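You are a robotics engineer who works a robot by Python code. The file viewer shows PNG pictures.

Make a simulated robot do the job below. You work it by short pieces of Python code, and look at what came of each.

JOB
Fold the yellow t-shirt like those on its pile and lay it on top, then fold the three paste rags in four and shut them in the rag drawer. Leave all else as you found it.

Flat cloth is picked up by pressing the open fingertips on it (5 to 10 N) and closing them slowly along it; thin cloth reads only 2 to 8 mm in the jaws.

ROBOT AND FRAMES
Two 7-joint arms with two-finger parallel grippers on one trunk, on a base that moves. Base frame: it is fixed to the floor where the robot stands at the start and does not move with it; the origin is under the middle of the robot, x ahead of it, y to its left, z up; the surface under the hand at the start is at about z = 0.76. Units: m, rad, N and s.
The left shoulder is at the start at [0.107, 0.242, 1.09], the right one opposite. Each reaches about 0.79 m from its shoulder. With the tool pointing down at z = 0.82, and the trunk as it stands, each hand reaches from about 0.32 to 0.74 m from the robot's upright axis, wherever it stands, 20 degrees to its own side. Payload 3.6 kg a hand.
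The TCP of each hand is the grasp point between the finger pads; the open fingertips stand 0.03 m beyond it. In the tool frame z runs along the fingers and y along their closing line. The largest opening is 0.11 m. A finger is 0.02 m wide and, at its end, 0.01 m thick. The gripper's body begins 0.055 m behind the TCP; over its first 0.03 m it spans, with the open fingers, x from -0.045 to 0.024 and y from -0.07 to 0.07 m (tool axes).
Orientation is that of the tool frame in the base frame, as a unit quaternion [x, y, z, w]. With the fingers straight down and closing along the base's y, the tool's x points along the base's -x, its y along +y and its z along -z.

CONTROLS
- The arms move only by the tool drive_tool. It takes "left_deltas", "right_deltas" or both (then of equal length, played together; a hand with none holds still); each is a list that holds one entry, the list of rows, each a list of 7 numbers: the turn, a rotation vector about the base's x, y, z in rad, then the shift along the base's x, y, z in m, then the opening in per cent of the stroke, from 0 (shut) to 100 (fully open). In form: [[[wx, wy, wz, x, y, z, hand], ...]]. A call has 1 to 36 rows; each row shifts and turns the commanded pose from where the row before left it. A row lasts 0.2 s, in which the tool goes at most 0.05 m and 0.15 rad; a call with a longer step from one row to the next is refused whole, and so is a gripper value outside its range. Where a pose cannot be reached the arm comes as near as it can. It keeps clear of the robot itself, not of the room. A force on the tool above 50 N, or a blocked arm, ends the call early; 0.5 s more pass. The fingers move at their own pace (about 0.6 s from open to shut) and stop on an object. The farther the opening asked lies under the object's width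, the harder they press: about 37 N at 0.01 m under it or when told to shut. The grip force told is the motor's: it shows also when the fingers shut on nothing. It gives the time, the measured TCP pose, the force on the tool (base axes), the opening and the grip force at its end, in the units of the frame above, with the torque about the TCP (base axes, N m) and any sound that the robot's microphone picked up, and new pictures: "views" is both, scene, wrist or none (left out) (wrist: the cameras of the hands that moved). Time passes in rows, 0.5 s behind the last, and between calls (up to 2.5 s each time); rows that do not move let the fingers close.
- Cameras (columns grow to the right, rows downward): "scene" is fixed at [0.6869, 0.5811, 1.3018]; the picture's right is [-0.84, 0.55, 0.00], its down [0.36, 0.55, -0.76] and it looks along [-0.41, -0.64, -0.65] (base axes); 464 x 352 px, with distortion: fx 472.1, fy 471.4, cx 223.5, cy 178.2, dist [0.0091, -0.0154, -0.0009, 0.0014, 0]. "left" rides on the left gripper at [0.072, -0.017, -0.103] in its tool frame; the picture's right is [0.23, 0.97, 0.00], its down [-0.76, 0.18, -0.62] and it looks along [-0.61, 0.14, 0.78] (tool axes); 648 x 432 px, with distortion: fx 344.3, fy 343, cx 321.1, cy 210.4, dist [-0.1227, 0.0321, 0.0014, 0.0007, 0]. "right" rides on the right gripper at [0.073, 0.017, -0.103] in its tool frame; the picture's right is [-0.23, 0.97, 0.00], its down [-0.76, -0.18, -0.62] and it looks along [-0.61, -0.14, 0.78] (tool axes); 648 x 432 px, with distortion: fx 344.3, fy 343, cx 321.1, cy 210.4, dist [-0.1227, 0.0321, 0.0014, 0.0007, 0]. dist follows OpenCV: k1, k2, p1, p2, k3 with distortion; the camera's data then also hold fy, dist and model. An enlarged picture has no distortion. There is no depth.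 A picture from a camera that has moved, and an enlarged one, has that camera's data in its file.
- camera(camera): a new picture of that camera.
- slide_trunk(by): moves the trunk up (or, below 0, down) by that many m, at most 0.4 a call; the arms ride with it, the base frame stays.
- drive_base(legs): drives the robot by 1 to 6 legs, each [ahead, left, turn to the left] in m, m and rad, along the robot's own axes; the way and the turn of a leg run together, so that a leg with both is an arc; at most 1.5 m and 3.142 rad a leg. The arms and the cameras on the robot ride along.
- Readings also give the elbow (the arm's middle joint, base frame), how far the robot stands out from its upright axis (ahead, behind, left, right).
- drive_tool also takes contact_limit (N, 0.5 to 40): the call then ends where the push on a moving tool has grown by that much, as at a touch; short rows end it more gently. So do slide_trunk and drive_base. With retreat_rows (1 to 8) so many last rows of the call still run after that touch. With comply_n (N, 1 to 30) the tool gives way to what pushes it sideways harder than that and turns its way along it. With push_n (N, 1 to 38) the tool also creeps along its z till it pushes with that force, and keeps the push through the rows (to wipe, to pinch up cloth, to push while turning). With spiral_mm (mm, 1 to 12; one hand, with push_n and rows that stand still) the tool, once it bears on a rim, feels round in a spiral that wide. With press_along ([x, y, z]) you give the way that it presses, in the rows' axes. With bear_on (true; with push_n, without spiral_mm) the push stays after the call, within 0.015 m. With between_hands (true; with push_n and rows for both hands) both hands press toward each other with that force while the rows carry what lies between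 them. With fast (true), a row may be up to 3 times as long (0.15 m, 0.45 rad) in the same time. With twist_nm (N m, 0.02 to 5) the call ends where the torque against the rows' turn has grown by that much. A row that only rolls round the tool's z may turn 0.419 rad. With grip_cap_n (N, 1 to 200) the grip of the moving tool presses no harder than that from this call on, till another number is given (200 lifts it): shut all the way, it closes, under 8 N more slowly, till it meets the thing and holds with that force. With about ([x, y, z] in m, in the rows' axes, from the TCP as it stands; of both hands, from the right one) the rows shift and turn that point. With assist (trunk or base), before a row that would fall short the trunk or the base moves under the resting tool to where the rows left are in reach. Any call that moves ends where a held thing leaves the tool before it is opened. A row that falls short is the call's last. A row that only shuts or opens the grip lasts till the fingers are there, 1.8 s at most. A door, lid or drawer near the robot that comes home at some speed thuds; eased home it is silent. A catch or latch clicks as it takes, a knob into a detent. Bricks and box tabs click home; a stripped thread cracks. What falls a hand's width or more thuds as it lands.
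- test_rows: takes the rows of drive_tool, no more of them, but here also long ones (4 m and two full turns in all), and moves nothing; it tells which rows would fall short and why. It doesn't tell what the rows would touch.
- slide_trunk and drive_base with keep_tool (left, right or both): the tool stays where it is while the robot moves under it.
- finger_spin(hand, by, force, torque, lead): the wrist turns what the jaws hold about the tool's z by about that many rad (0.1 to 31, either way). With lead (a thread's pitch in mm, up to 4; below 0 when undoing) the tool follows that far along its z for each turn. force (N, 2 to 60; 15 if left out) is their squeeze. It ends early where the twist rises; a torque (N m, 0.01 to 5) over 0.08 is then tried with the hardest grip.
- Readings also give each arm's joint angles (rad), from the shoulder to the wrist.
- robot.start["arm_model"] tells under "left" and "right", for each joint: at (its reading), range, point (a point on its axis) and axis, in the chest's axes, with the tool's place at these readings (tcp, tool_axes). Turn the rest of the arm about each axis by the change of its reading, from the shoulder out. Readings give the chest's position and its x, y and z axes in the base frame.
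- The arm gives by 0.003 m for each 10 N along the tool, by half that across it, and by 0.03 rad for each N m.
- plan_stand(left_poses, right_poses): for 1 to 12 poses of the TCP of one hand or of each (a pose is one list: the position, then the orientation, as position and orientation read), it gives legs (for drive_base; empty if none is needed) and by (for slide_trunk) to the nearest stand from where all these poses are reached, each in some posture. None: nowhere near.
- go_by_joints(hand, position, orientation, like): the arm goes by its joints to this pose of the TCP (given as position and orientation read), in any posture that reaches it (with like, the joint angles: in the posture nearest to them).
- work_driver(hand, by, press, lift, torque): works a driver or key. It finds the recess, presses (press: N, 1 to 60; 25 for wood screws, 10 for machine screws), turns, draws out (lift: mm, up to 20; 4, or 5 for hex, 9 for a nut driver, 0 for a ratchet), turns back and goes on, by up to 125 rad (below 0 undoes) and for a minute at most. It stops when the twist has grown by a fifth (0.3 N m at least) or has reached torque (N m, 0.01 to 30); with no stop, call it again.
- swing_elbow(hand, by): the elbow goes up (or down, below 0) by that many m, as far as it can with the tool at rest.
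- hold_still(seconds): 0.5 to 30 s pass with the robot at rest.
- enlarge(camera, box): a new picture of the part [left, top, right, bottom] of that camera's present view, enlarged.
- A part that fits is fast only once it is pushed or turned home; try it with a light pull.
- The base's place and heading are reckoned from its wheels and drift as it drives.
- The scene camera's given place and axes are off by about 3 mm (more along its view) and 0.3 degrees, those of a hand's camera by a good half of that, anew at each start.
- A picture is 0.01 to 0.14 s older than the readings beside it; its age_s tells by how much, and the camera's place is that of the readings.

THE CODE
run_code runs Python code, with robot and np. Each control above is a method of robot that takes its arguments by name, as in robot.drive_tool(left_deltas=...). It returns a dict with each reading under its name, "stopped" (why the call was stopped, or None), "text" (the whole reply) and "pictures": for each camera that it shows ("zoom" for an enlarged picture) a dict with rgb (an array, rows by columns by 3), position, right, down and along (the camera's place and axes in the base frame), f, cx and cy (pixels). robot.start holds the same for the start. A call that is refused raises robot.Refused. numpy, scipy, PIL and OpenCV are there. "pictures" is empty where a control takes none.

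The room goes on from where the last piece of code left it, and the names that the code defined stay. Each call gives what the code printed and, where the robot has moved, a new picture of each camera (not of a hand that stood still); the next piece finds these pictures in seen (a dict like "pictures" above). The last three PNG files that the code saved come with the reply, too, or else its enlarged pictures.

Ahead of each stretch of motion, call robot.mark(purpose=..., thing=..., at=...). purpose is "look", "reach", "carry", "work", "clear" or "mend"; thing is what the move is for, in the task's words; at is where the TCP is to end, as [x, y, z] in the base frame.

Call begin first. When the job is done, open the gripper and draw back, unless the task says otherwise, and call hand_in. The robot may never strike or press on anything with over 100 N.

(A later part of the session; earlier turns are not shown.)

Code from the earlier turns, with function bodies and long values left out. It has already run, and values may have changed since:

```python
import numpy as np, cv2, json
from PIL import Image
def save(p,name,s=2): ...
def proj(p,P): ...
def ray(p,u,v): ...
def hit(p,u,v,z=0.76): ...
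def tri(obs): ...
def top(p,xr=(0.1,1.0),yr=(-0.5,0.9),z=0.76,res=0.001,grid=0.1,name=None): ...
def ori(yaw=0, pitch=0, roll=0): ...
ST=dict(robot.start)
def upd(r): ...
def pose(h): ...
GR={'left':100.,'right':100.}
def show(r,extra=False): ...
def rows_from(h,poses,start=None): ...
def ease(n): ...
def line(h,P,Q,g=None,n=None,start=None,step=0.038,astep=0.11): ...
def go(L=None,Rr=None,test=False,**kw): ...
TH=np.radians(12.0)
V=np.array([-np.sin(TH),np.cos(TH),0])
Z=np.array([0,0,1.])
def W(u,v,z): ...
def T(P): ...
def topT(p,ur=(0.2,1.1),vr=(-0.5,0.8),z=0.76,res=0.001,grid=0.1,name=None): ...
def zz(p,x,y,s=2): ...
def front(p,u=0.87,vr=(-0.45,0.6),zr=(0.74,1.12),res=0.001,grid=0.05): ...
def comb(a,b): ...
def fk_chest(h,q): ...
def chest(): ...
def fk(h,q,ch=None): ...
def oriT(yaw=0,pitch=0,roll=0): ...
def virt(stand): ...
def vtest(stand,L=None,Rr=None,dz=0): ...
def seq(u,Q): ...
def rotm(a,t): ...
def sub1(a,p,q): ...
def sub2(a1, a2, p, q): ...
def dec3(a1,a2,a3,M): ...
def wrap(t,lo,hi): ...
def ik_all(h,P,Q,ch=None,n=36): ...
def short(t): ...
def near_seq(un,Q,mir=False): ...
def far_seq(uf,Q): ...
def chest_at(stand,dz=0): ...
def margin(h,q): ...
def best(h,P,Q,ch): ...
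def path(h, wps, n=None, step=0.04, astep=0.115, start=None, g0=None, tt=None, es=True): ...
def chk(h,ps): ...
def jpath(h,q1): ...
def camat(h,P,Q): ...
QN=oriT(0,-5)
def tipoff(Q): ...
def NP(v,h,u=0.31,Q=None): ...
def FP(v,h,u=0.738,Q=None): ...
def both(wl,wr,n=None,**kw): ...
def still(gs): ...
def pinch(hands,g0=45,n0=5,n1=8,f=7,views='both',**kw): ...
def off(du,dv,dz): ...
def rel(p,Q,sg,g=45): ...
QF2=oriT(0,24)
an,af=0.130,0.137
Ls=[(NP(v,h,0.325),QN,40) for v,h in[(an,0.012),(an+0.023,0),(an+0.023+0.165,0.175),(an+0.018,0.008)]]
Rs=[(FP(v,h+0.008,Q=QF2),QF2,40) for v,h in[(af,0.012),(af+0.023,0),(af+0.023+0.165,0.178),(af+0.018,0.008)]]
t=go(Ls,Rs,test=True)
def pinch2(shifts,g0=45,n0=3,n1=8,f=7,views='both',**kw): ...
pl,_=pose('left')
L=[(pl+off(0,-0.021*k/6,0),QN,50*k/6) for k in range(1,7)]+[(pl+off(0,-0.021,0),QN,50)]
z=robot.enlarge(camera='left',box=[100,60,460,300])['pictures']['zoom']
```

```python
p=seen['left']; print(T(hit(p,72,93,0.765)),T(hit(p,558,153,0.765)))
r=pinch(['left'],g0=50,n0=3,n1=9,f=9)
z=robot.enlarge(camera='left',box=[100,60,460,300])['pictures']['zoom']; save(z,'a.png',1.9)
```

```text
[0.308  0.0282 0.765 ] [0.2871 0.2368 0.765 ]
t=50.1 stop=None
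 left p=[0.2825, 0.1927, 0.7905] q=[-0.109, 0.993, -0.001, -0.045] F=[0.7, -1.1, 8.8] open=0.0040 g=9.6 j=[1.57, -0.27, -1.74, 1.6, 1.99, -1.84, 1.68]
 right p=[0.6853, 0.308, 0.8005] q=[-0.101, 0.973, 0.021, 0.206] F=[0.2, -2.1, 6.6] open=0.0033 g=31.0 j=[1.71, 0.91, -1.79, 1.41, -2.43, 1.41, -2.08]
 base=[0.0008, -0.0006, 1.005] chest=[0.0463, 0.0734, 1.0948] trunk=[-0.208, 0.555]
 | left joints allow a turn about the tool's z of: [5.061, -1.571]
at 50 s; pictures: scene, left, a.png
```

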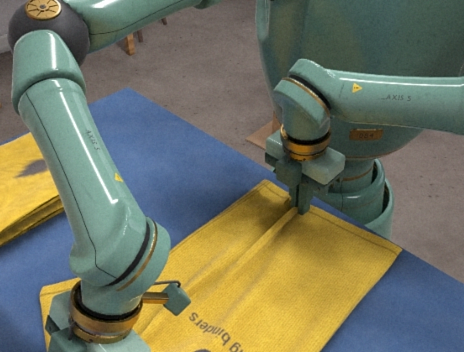

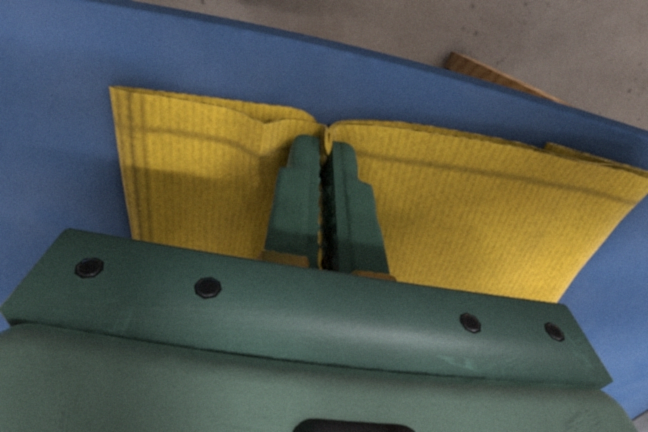

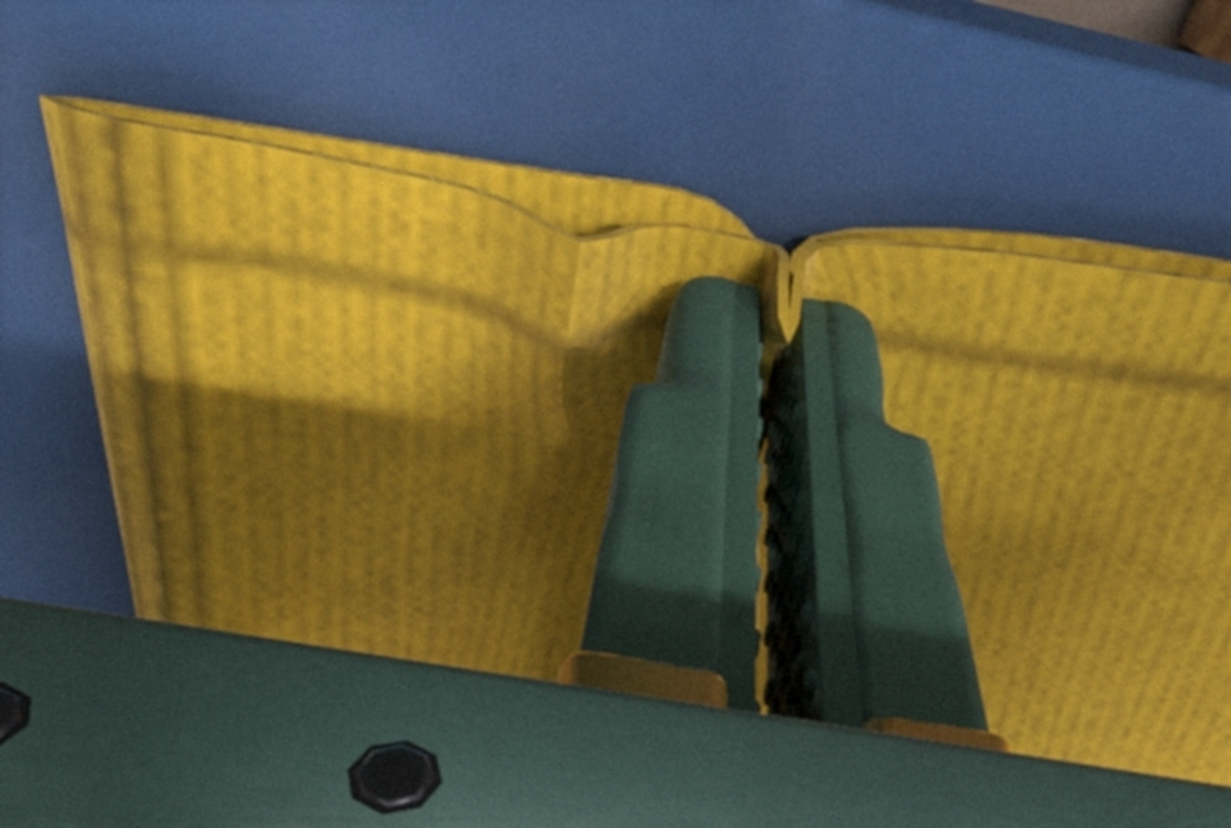

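```python
p=seen['left']; print(T(ST['left_position']),T(hit(p,109,87,0.765)),T(hit(p,545,144,0.765)))
z=robot.enlarge(camera='scene',box=[150,140,430,352])['pictures']['zoom']
topT(z,ur=(0.25,0.65),vr=(-0.02,0.38),z=0.77,res=0.0005,grid=0.05,name='a.png')
```

```text
[0.3164 0.1298 0.7905] [0.302  0.0415 0.765 ] [0.2843 0.2259 0.765 ]
at 50 s; pictures: a.png
```

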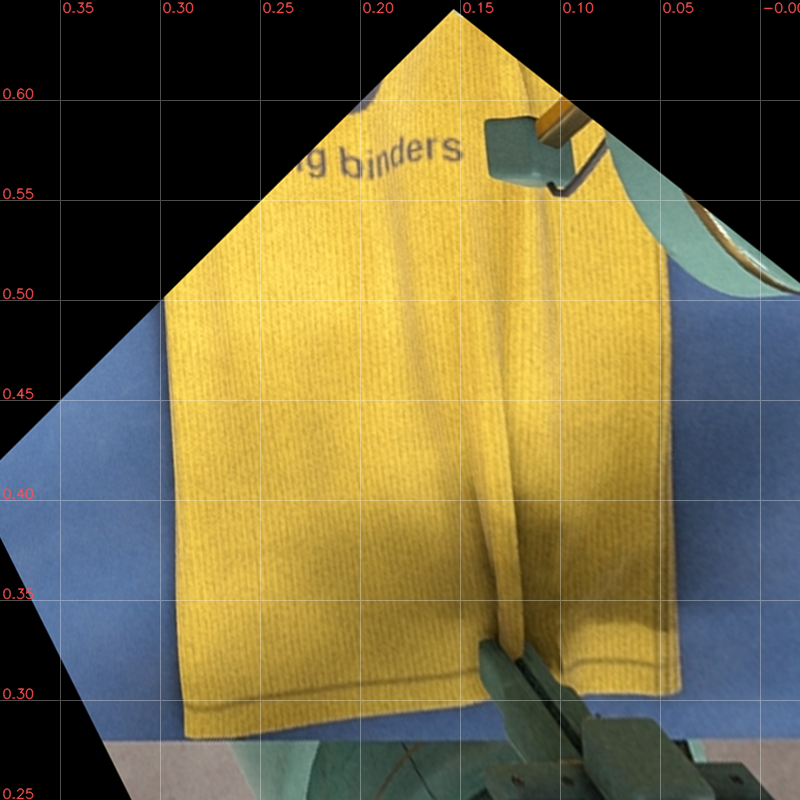

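```python
pl0,_=pose('left');pr0,_=pose('right')
pl0=pl0+Z*0.001;pr0=pr0+Z*0.002
wl=[(pl0+off(-0.002,0.012,0.025),QN,0),(pl0+off(-0.004,0.165,0.172),QN,0)]
wr=[(pr0+off(0.001,0.012,0.025),QF2,0),(pr0+off(0.003,0.163,0.178),QF2,0)]
L,Rr=both(wl,wr,n=11)
t=go(L,Rr,test=True)
if 'every row is in reach' in t['text']:
    robot.mark(purpose='work',thing='yellow t-shirt, fold the right side behind',at=(pr0+off(0,-0.016,0.009)).tolist())
    r=go(L,Rr,views='both'); P11=r['pictures']
    z2=robot.enlarge(camera='left',box=[200,20,440,180])['pictures']['zoom']; save(z2,'b.png',1.7)
```

```text
every row is in reach
t=52.8 stop=None
 left p=[0.2449, 0.3542, 0.9598] q=[-0.102, 0.994, -0.005, -0.042] F=[0.7, -0.5, -0.6] open=0.0037 g=10.0 j=[1.95, 0.15, -1.53, 1.73, 2.47, -2.06, 1.48]
 right p=[0.6548, 0.4678, 0.9767] q=[-0.102, 0.973, 0.023, 0.208] F=[-1.1, -0.3, -1.1] open=0.0033 g=30.9 j=[1.98, 0.33, -1.78, 0.67, -2.25, 1.71, -2.51]
 base=[0.0008, -0.0006, 1.005] chest=[0.0474, 0.0742, 1.0944] trunk=[-0.208, 0.555]
 | left joints allow a turn about the tool's z of: [5.061, -2.269]
 | right joints allow a turn about the tool's z of: [5.585, -0.524]
at 53 s; pictures: scene, right, left, b.png
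```

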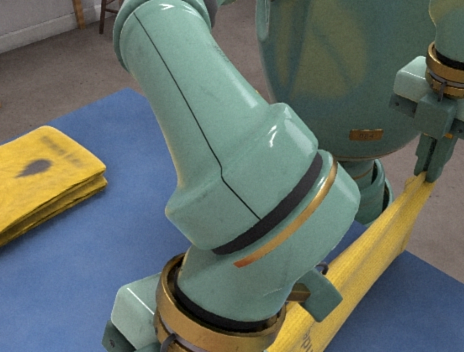

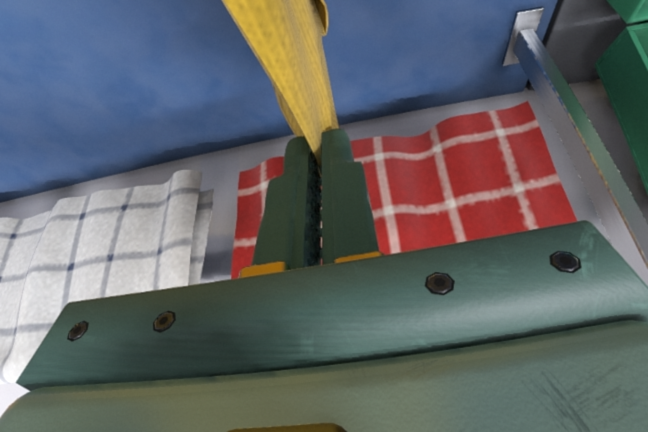

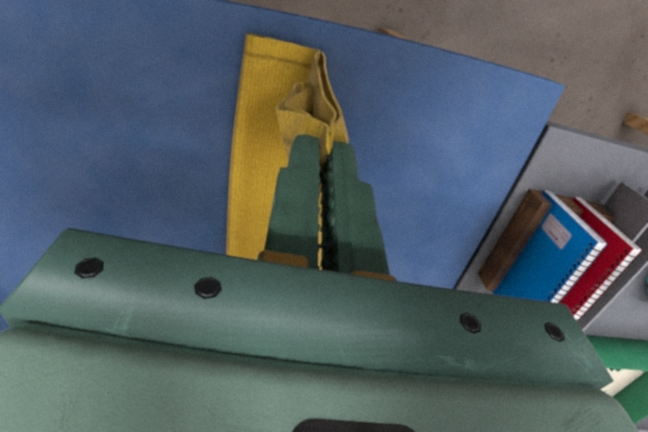

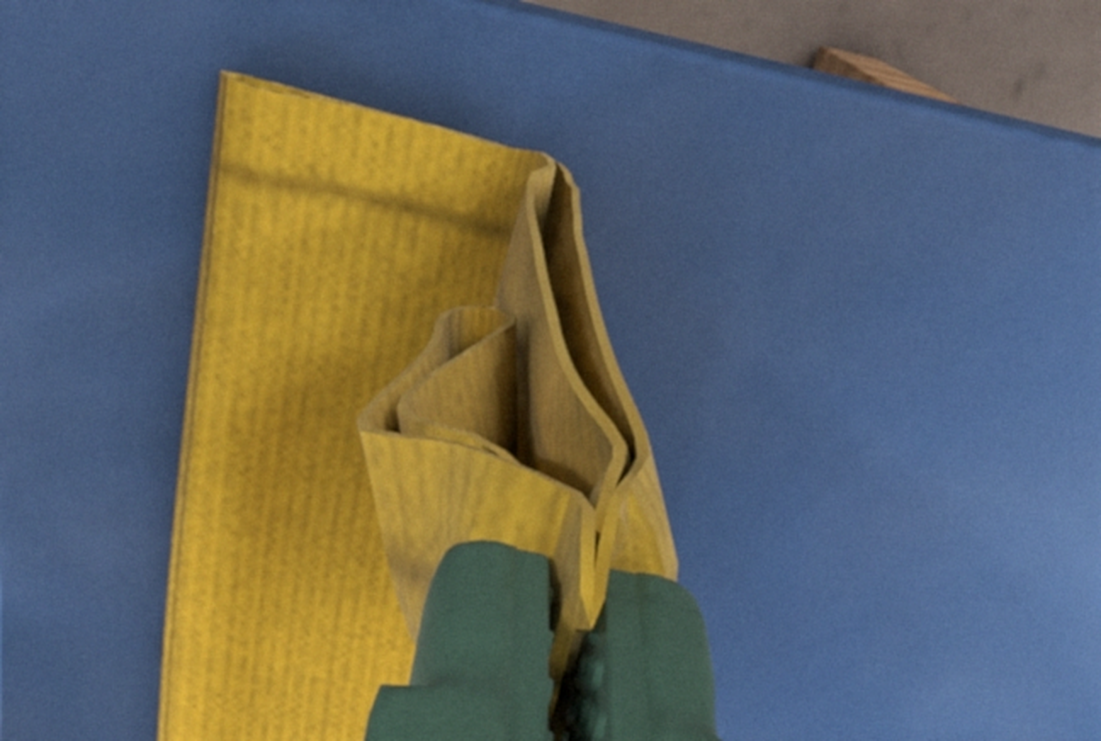

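```python
wl=[(pl0+off(-0.003,0.028,0.032),QN,0),(pl0+off(-0.002,-0.006,0.011),QN,0)]
wr=[(pr0+off(0.002,0.024,0.032),QF2,0),(pr0+off(0.002,-0.018,0.011),QF2,0)]
L,Rr=both(wl,wr,n=13)
t=go(L,Rr,test=True)
if 'every row is in reach' in t['text']:
    r=go(L,Rr,views='both'); P12=r['pictures']
    z2=robot.enlarge(camera='left',box=[280,60,648,305])['pictures']['zoom']; save(z2,'b.png',1.7)
```

```text
every row is in reach
t=57.3 stop=None
 left p=[0.2815, 0.1867, 0.8024] q=[-0.105, 0.993, -0.003, -0.045] F=[0.1, 0.0, -0.3] open=0.0037 g=9.5 j=[1.6, -0.28, -1.73, 1.61, 2.03, -1.84, 1.7]
 right p=[0.6901, 0.2914, 0.8133] q=[-0.101, 0.973, 0.021, 0.207] F=[-0.4, 0.1, -0.2] open=0.0033 g=31.4 j=[1.76, 0.97, -1.82, 1.48, -2.42, 1.42, -2.09]
 base=[0.0008, -0.0006, 1.005] chest=[0.0471, 0.0743, 1.0946] trunk=[-0.208, 0.555]
 | left joints allow a turn about the tool's z of: [5.061, -1.571]
 | right joints allow a turn about the tool's z of: [5.411, -1.047]
at 57 s; pictures: scene, right, left, b.png
```

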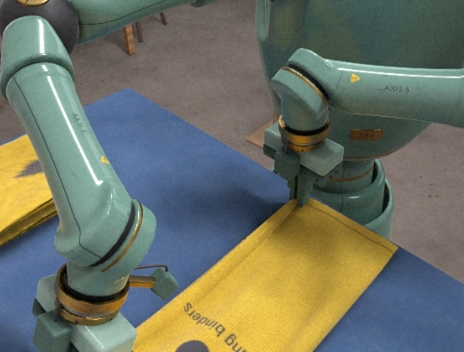

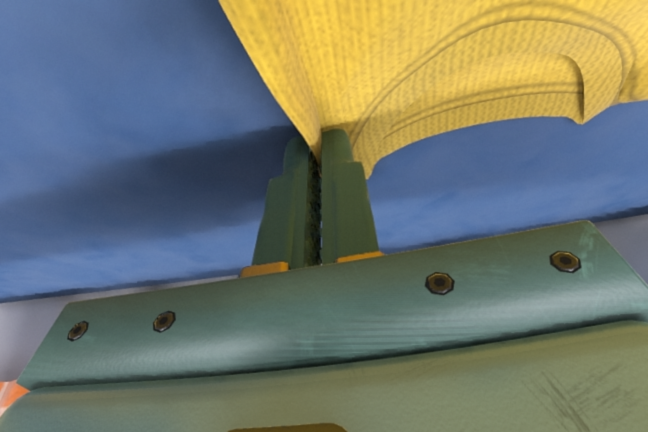

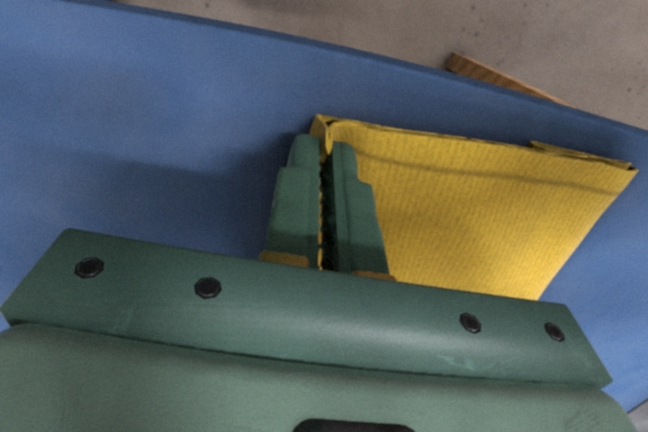

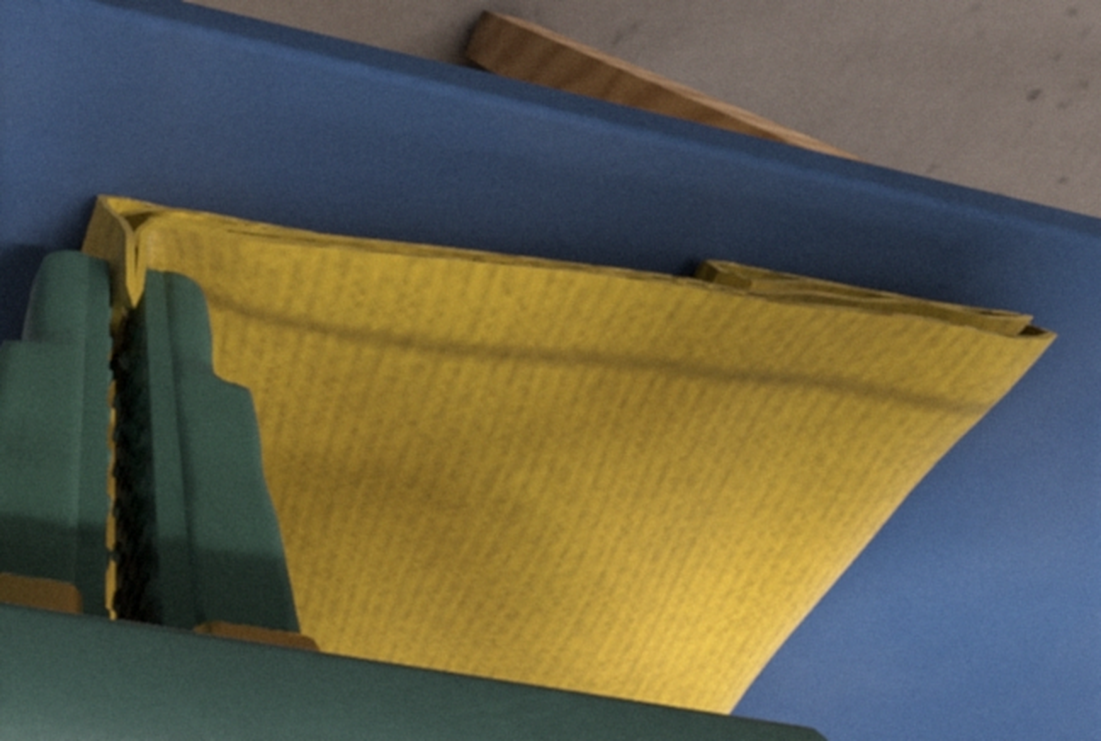

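```python
pl,_=pose('left');pr,_=pose('right')
L=rel(pl,QN,-1);Rr=rel(pr,QF2,-1)
L+=path('left',[(W(0.35,0.19,0.95),oriT(0,0),45)],n=5,start=L[-1][:2],g0=45)
Rr+=path('right',[(W(0.62,0.13,0.96),oriT(-5,10),45)],n=5,start=Rr[-1][:2],g0=45)
print(chk('left',L),chk('right',Rr))
t=go(L,Rr,test=True)
if 'every row is in reach' in t['text']:
    robot.mark(purpose='clear',thing='yellow t-shirt',at=Rr[-1][0].tolist())
    r=go(L,Rr,views='both'); P13=r['pictures']
    kw=dict(ur=(0.25,0.82),vr=(0.05,0.38),z=0.772,res=0.0007,grid=0.05)
    Image.fromarray(np.hstack([topT(P13[k],**kw) for k in('scene','left','right')])).save('a.png')
```

```text
(10, np.float64(0.035), np.float64(0.022)) (10, np.float64(0.039), np.float64(0.064))
every row is in reach
t=59.8 stop=None
 left p=[0.303, 0.2585, 0.9498] q=[-0.106, 0.994, 0.0, 0.0] F=[-0.3, -0.2, -0.3] open=0.0497 g=0.0 j=[1.9, -0.14, -1.48, 1.63, 2.33, -2.01, 1.65]
 right p=[0.5804, 0.2557, 0.9607] q=[-0.064, 0.994, 0.006, 0.086] F=[0.2, -0.2, -0.4] open=0.0495 g=0.0 j=[2.12, 1.08, -1.77, 1.84, -2.23, 1.96, -2.17]
 base=[0.0008, -0.0006, 1.005] chest=[0.0474, 0.0742, 1.0942] trunk=[-0.208, 0.555]
 | left joints allow a turn about the tool's z of: [5.236, -2.094]
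 | right joints allow a turn about the tool's z of: [5.585, -0.873]
at 60 s; pictures: scene, right, left, a.png
```

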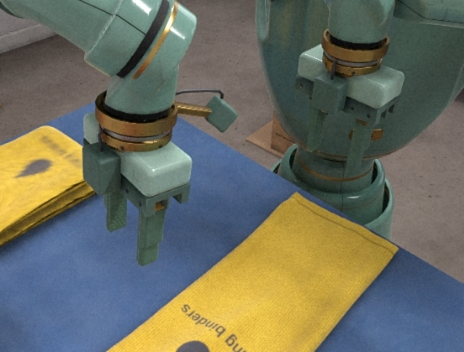

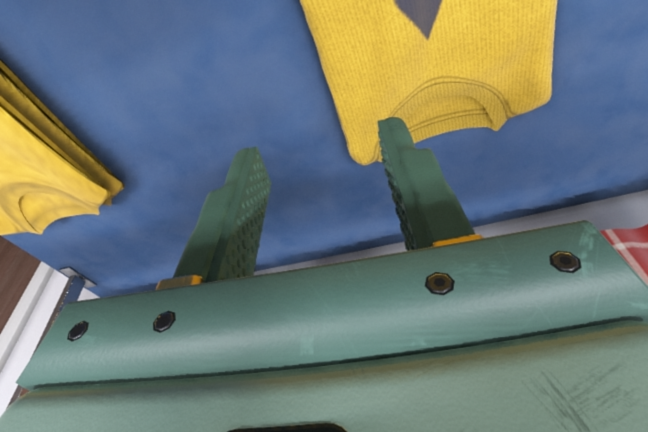

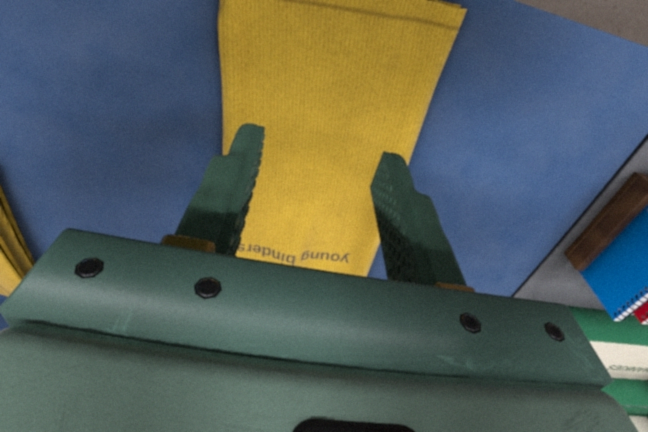

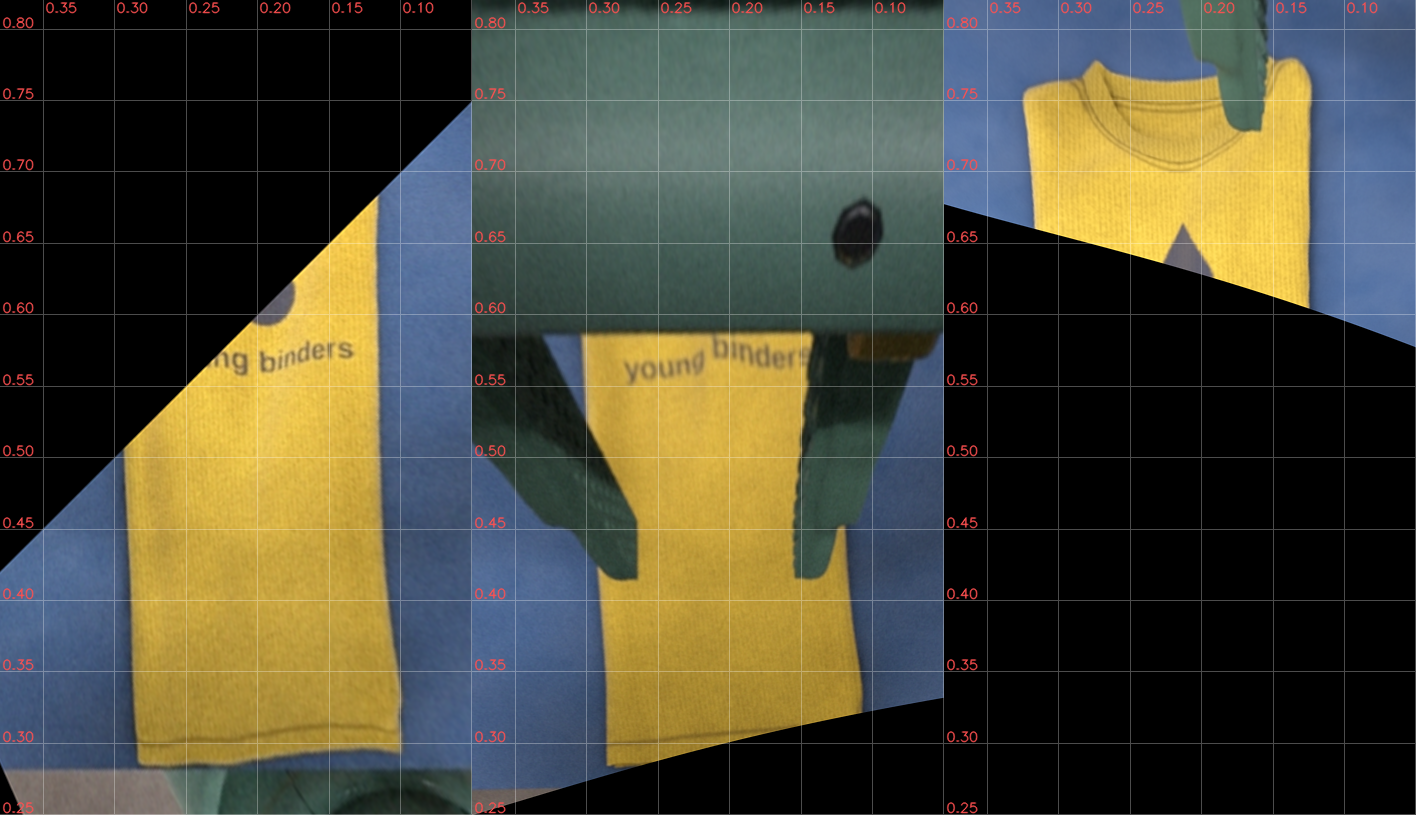

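```python
def QL(tilt=0,lean=15,yaw=-90): return oriT(yaw,lean,tilt)
def QR(tilt=0,lean=15,yaw=-90): return oriT(yaw,-lean,tilt)
def TP(u,v,z,Q): return W(u,v,z)-0.03*Q.apply([0,0,1])   # TCP for a fingertip centre
stand=(0,0.21,0); ch=chest_at(stand)
for lean in(12,18):
  for h,QQ,v in(('left',QL,0.284),('right',QR,0.14)):
    for u,z,tl in[(0.53,0.765,0),(0.71,0.99,30),(0.75,1.04,35),(0.505,0.815,35)]:
        Q=QQ(tl,lean); b=best(h,TP(u,v,z,Q),Q,ch)
        print(lean,h,u,z,{k:(float(x[0]),x[1].tolist()) for k,x in b.items() if k==('N-' if h=='left' else 'N+')})
for lean in(10,15,20):
    Ls=[(TP(u,0.284,z,QL(tl,lean)),QL(tl,lean),50) for u,z,tl in[(0.53,0.88,0),(0.53,0.765,0),(0.71,0.99,30),(0.75,1.04,35),(0.505,0.815,35)]]
    Rs=[(TP(u,0.14,z,QR(tl,lean)),QR(tl,lean),50) for u,z,tl in[(0.53,0.88,0),(0.53,0.765,0),(0.71,0.99,30),(0.75,1.04,35),(0.505,0.815,35)]]
    print(lean,short(vtest(stand,Ls,Rs)))
```

```text
12 left 0.53 0.765 {'N-': (0.88, [1.61, 0.5, -1.64, 1.63, 1.89, -1.45, -0.03])}
12 left 0.71 0.99 {'N-': (0.76, [2.02, 0.36, -1.63, 1.28, 1.83, -1.39, -0.15])}
12 left 0.75 1.04 {'N-': (0.67, [2.07, 0.26, -1.6, 1.05, 1.83, -1.38, -0.27])}
12 left 0.505 0.815 {'N-': (0.28, [2.12, 0.41, -2.26, 2.23, 1.02, -1.22, 1.02])}
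12 right 0.53 0.765 {'N+': (0.84, [1.68, 0.49, -1.73, 1.63, -2.01, 1.38, -0.82])}
12 right 0.71 0.99 {'N+': (0.75, [2.02, 0.35, -1.62, 1.27, -2.11, 1.4, -0.94])}
12 right 0.75 1.04 {'N+': (0.65, [2.11, 0.25, -1.68, 1.05, -2.01, 1.33, -1.03])}
12 right 0.505 0.815 {'N+': (0.1, [2.28, 0.24, -2.44, 2.22, -2.76, 1.04, 0.63])}
18 left 0.53 0.765 {'N-': (0.86, [1.62, 0.56, -1.67, 1.65, 1.9, -1.3, -0.14])}
18 left 0.71 0.99 {'N-': (0.81, [2.04, 0.41, -1.67, 1.31, 1.86, -1.25, -0.18])}
18 left 0.75 1.04 {'N-': (0.72, [2.08, 0.32, -1.64, 1.09, 1.88, -1.26, -0.29])}
18 left 0.505 0.815 {'N-': (0.26, [2.07, 0.5, -2.24, 2.25, 0.9, -1.15, 1.02])}
18 right 0.53 0.765 {'N+': (0.87, [1.62, 0.55, -1.66, 1.65, -1.97, 1.31, -0.86])}
18 right 0.71 0.99 {'N+': (0.8, [2.03, 0.4, -1.66, 1.3, -1.99, 1.26, -0.87])}
18 right 0.75 1.04 {'N+': (0.71, [2.08, 0.3, -1.63, 1.09, -1.98, 1.27, -0.98])}
18 right 0.505 0.815 {}
10 OK
15 OK
20 right hand : row 5 (row 5: joint 5 at its end ; short by 0.009 m and 0.0 rad
at 60 s; pictures: scene
```

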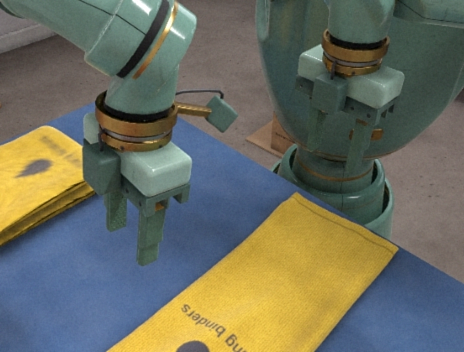

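```python
def base_T():
    b=ST['robot x, y, heading']; t=T([b[0],b[1],0]); return np.array([t[0],t[1],np.degrees(b[2]-TH)])
def leg_to(u,v,hd):
    b=ST['robot x, y, heading']; d=W(u,v,0)[:2]-np.array(b[:2]); th=np.radians(hd)+TH-b[2]
    a=-(b[2]+th/2); Rm=np.array([[np.cos(a),-np.sin(a)],[np.sin(a),np.cos(a)]]); k=1 if abs(th)<1e-4 else (th/2)/np.sin(th/2)
    x=Rm@d*k; return [float(x[0]),float(x[1]),float(th)]
lg=leg_to(-0.02,0.21,0); print(lg)
robot.mark(purpose='reach',thing='yellow t-shirt, middle line',at=W(0.523,0.284,0.8).tolist())
r=upd(robot.drive_base(legs=[lg])); show(r); print(base_T(),T(ST['left_position']),T(ST['right_position']))
```

```text
[0.06427691848948276, 0.2077356542682713, -0.7955604897606803]
t=62.1 stop=None
 left p=[0.3296, 0.1716, 0.9502] q=[0.287, 0.958, 0.001, 0.0] F=[-0.2, 0.2, -0.4] open=0.0497 g=0.0 j=[1.9, -0.14, -1.48, 1.63, 2.33, -2.01, 1.65]
 right p=[0.5212, -0.0278, 0.9607] q=[0.326, 0.941, -0.028, 0.082] F=[-0.3, 0.0, -0.1] open=0.0495 g=0.1 j=[2.12, 1.08, -1.77, 1.84, -2.23, 1.96, -2.16]
 base=[-0.0652, 0.2065, 0.21] chest=[0.0193, 0.2261, 1.094] trunk=[-0.207, 0.556]
[-0.0208     0.2155     0.0321137] [0.3581 0.0993 0.9502] [ 0.504  -0.1356  0.9607]
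at 62 s; pictures: scene, right, left
```

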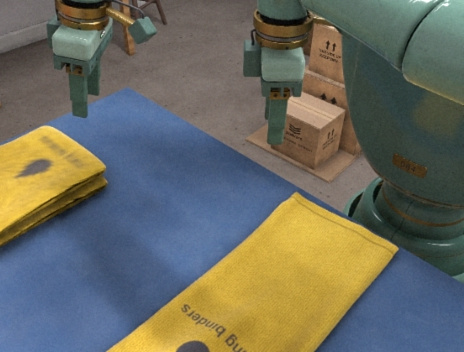

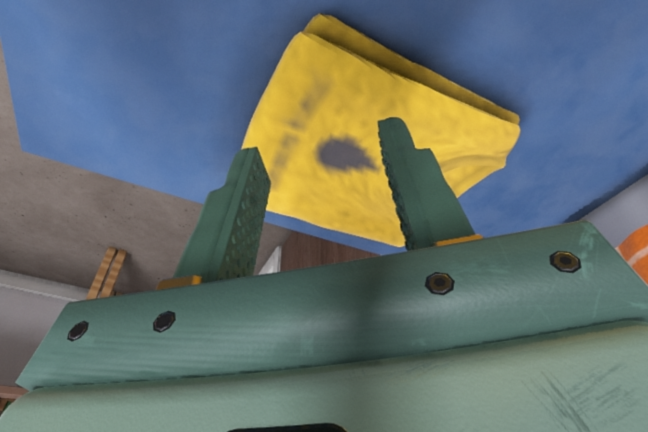

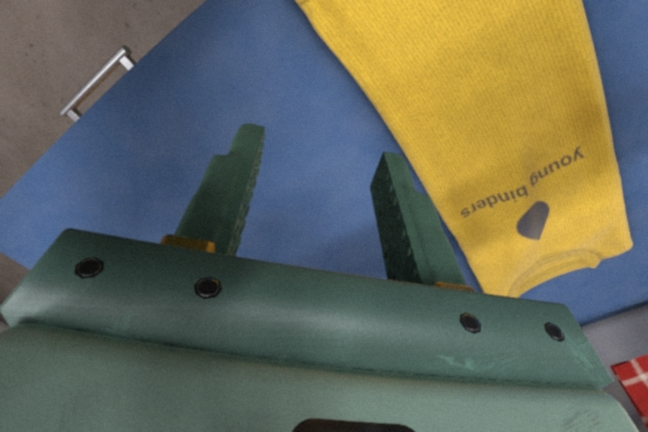

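```python
P14=dict(seen)
a=topT(P14['left'],ur=(0.2,0.82),vr=(-0.42,0.38),z=0.772,res=0.001,grid=0.05)
b=topT(P14['right'],ur=(0.2,0.82),vr=(-0.45,0.0),z=0.799,res=0.001,grid=0.05)
Image.fromarray(np.hstack([a,b])).save('a.png')
print(T(hit(P14['right'],20,152,0.76)))
```

```text
[ 0.2715 -0.3902  0.76  ]
at 62 s; pictures: a.png
```

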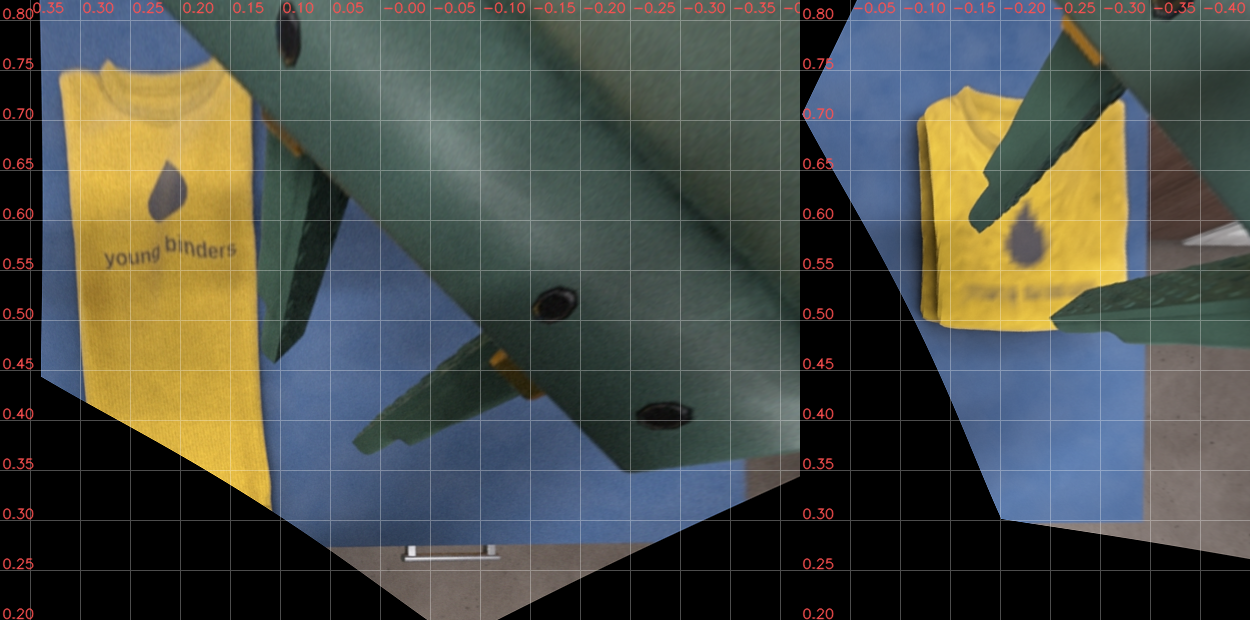

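```python
YW=-87
def CP(u,v,h,Q): return W(u,v,0.762+h)+tipoff(Q)
ql,qr=QL(0,13,YW),QR(0,13,YW)
L,Rr=both([(CP(0.523,0.296,0.055,ql),ql,50)],[(CP(0.533,0.131,0.055,qr),qr,50)])
print(chk('left',L),chk('right',Rr),T(L[-1][0]),T(Rr[-1][0]))
t=go(L,Rr,test=True)
if 'every row is in reach' in t['text']:
    r=go(L,Rr,views='both'); P15=r['pictures']
    kw=dict(ur=(0.40,0.68),vr=(0.05,0.36),z=0.772,res=0.0005,grid=0.05)
    Image.fromarray(np.hstack([topT(P15[k],**kw) for k in('left','right')])).save('a.png')
```

```text
(8, np.float64(0.042), np.float64(0.117)) (8, np.float64(0.045), np.float64(0.116)) [0.5232 0.293  0.8485] [0.5328 0.134  0.8485]
every row is in reach
t=64.9 stop=None
 left p=[0.4512, 0.3941, 0.8486] q=[0.603, 0.789, -0.069, 0.091] F=[0.6, 0.8, -0.1] open=0.0557 g=0.0 j=[1.34, 0.41, -1.08, 1.62, 1.91, -2.03, 0.21]
 right p=[0.4942, 0.24, 0.8485] q=[0.605, 0.788, 0.068, -0.09] F=[-0.5, 0.2, 0.6] open=0.0554 g=0.0 j=[1.62, 0.5, -1.46, 1.56, -2.12, 1.66, -1.08]
 base=[-0.0652, 0.2065, 0.21] chest=[0.0196, 0.2258, 1.094] trunk=[-0.207, 0.556]
 | left joints allow a turn about the tool's z of: [3.491, -2.967]
 | right joints allow a turn about the tool's z of: [4.363, -1.92]
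at 65 s; pictures: scene, right, left, a.png
```

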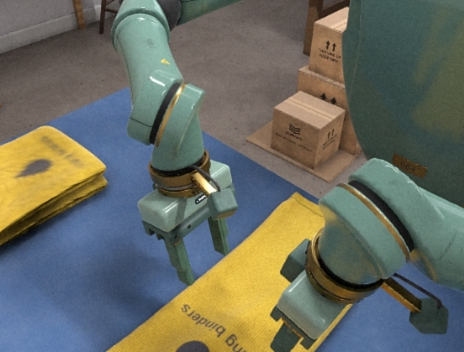

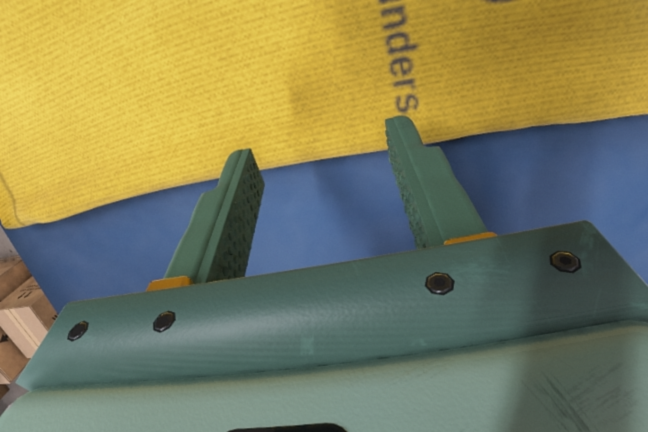

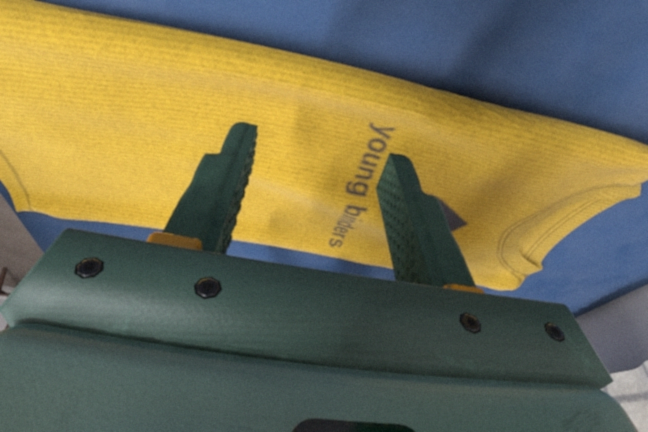

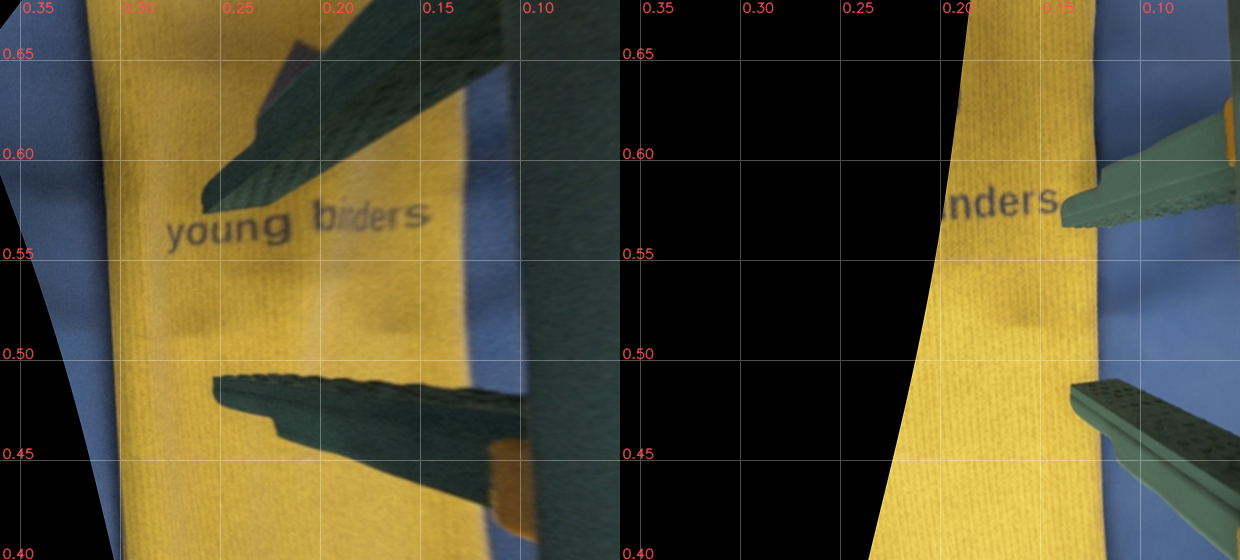

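```python
L,Rr=both([(CP(0.523,0.291,0.012,ql),ql,50)],[(CP(0.535,0.135,0.014,qr),qr,50)],n=3)
r=go(L,Rr)
r=pinch(['left','right'],g0=50,n0=5,n1=9,f=9); P16=r['pictures']
print(T(ST['left_position']),T(ST['right_position']))
z=robot.enlarge(camera='left',box=[220,50,430,190])['pictures']['zoom']; save(z,'a.png',1.5)
z=robot.enlarge(camera='scene',box=[130,230,330,352])['pictures']['zoom']; save(z,'b.png',2)
```

```text
t=66.5 stop=None
 left p=[0.4515, 0.3905, 0.8053] q=[0.608, 0.786, -0.071, 0.089] F=[0.8, 0.7, -0.2] open=0.0528 g=0.0 j=[1.25, 0.39, -1.08, 1.57, 1.79, -1.95, 0.11]
 right p=[0.4941, 0.246, 0.8067] q=[0.605, 0.788, 0.072, -0.09] F=[-0.3, 0.4, 0.3] open=0.0546 g=0.0 j=[1.54, 0.47, -1.48, 1.52, -2.15, 1.58, -1.06]
 base=[-0.0652, 0.2065, 0.21] chest=[0.0195, 0.2258, 1.0941] trunk=[-0.207, 0.556]
 | left joints allow a turn about the tool's z of: [3.142, -2.967]
 | right joints allow a turn about the tool's z of: [4.363, -1.92]
t=76.5 stop=None
 left p=[0.4511, 0.3904, 0.7932] q=[0.606, 0.787, -0.069, 0.092] F=[0.8, 0.2, 9.0] open=0.0073 g=25.6 j=[1.22, 0.38, -1.08, 1.56, 1.75, -1.92, 0.08]
 right p=[0.4937, 0.2466, 0.8029] q=[0.602, 0.79, 0.072, -0.091] F=[0.3, 1.3, 8.9] open=0.0088 g=6.0 j=[1.54, 0.47, -1.49, 1.51, -2.15, 1.57, -1.07]
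 base=[-0.0652, 0.2065, 0.21] chest=[0.0182, 0.2257, 1.0945] trunk=[-0.207, 0.556]
 | left joints allow a turn about the tool's z of: [3.142, -2.967]
 | right joints allow a turn about the tool's z of: [4.363, -1.92]
[0.5224 0.2881 0.7932] [0.5342 0.1386 0.8029]
at 77 s; pictures: scene, right, left, a.png, b.png
```

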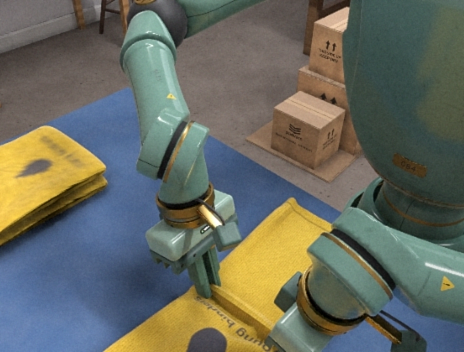

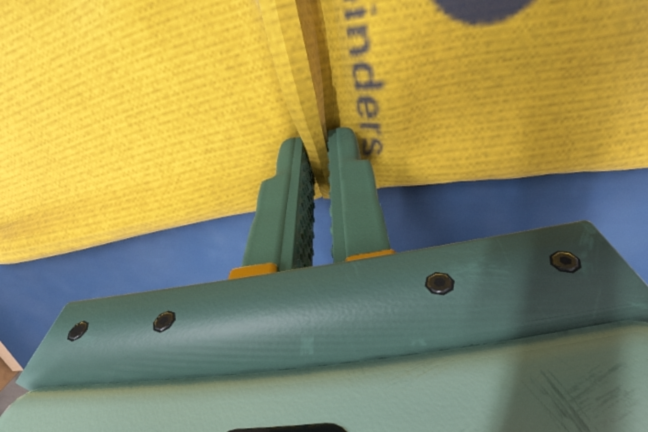

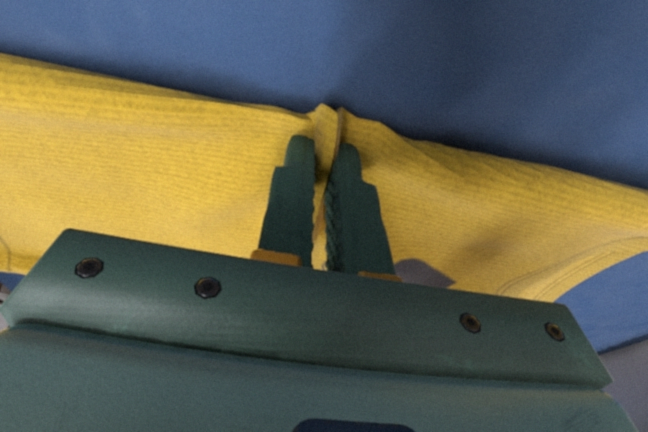

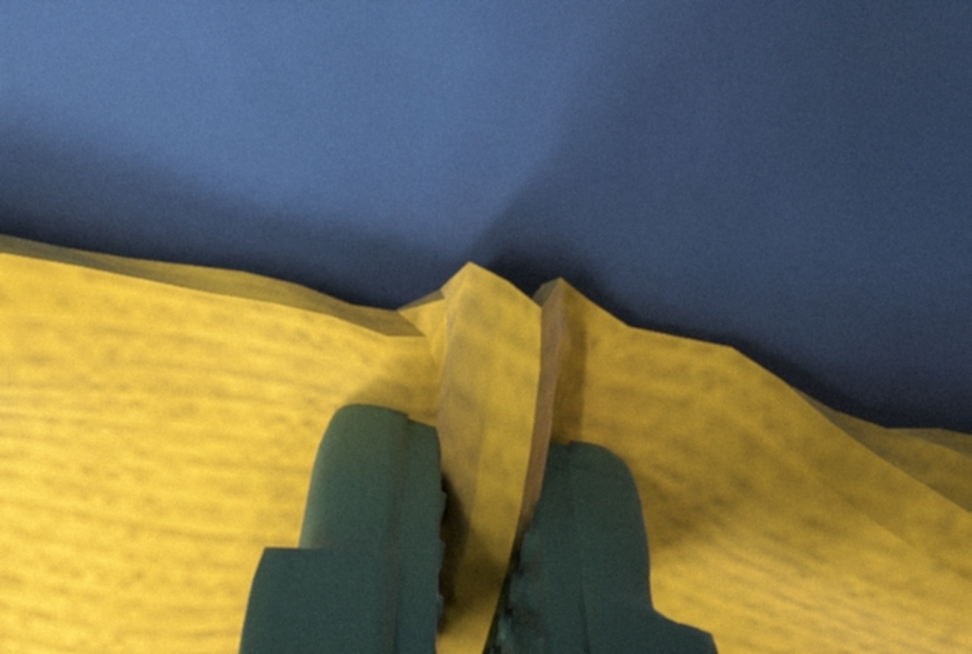

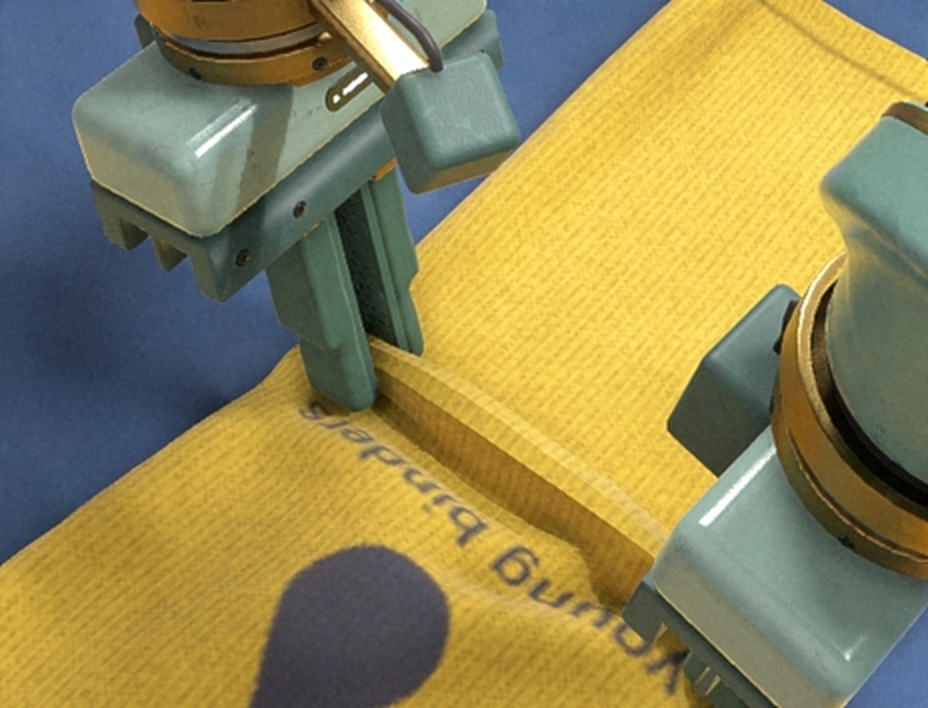

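```python
pl,_=pose('left');pr,_=pose('right')
tl0=pl+0.03*ql.apply([0,0,1]); tr0=pr+0.03*qr.apply([0,0,1]); print(T(tl0),T(tr0))
def tp(tip,Q): return tip-0.03*Q.apply([0,0,1])
def wp2(du,dv,dz,tilt,dul=0):
    a,b=QL(tilt,13,YW),QR(tilt,13,YW)
    return (tp(tl0+off(du+dul,dv-0.001,dz),a),a,0),(tp(tr0+off(du-dul,dv+0.001,dz),b),b,0)
ws=[wp2(0.012,0.001,0.028,2),wp2(0.17,0.008,0.19,18,0.002),wp2(0.195,0.008,0.285,28,0.003)]
L,Rr=both([w[0] for w in ws],[w[1] for w in ws],n=14)
print(chk('left',L),chk('right',Rr))
t=go(L,Rr,test=True)
if 'every row is in reach' in t['text']:
    robot.mark(purpose='work',thing='yellow t-shirt, fold in half',at=Rr[-1][0].tolist())
    r=go(L,Rr,views='both'); P17=r['pictures']
```

```text
[0.5228 0.2813 0.764 ] [0.5338 0.1453 0.7737]
(14, np.float64(0.033), np.float64(0.048)) (14, np.float64(0.032), np.float64(0.048))
every row is in reach
t=79.9 stop=None
 left p=[0.6307, 0.4338, 1.0699] q=[0.565, 0.783, 0.122, 0.23] F=[1.8, 1.4, -0.3] open=0.0068 g=24.5 j=[1.83, 0.1, -0.93, 0.89, 1.58, -1.89, -0.22]
 right p=[0.6663, 0.2925, 1.079] q=[0.611, 0.747, 0.256, 0.058] F=[0.3, 0.8, 0.2] open=0.0055 g=34.4 j=[2.04, 0.15, -1.43, 0.79, -2.12, 1.59, -1.37]
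 base=[-0.0652, 0.2065, 0.21] chest=[0.0199, 0.226, 1.0942] trunk=[-0.207, 0.556]
 | left joints allow a turn about the tool's z of: [2.793, -3.142]
 | right joints allow a turn about the tool's z of: [4.538, -1.571]
at 80 s; pictures: scene, right, left
```

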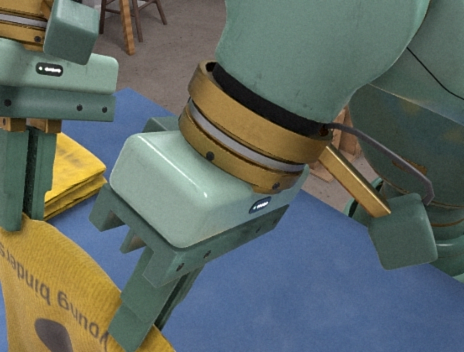

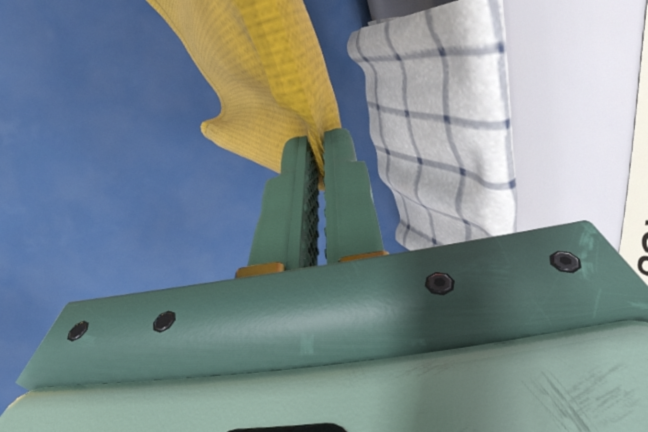

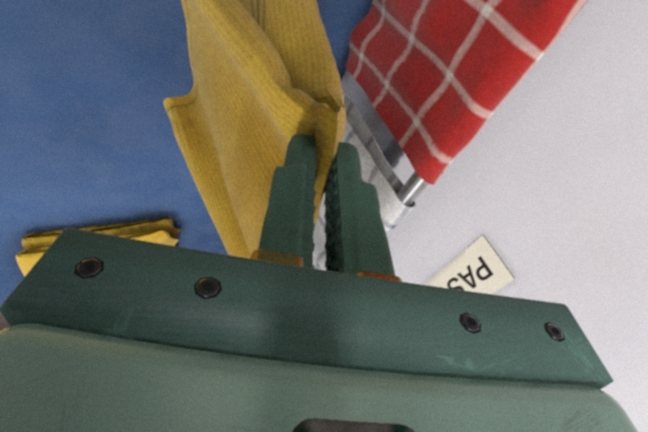

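```python
z=robot.enlarge(camera='left',box=[100,0,460,240])['pictures']['zoom']; save(z,'a.png',1.7)
z=robot.enlarge(camera='right',box=[100,0,400,200])['pictures']['zoom']; save(z,'b.png',1.7)
z=robot.enlarge(camera='scene',box=[0,200,200,352])['pictures']['zoom']; save(z,'c.png',2)
```

```text
at 82 s; pictures: a.png, b.png, c.png
```

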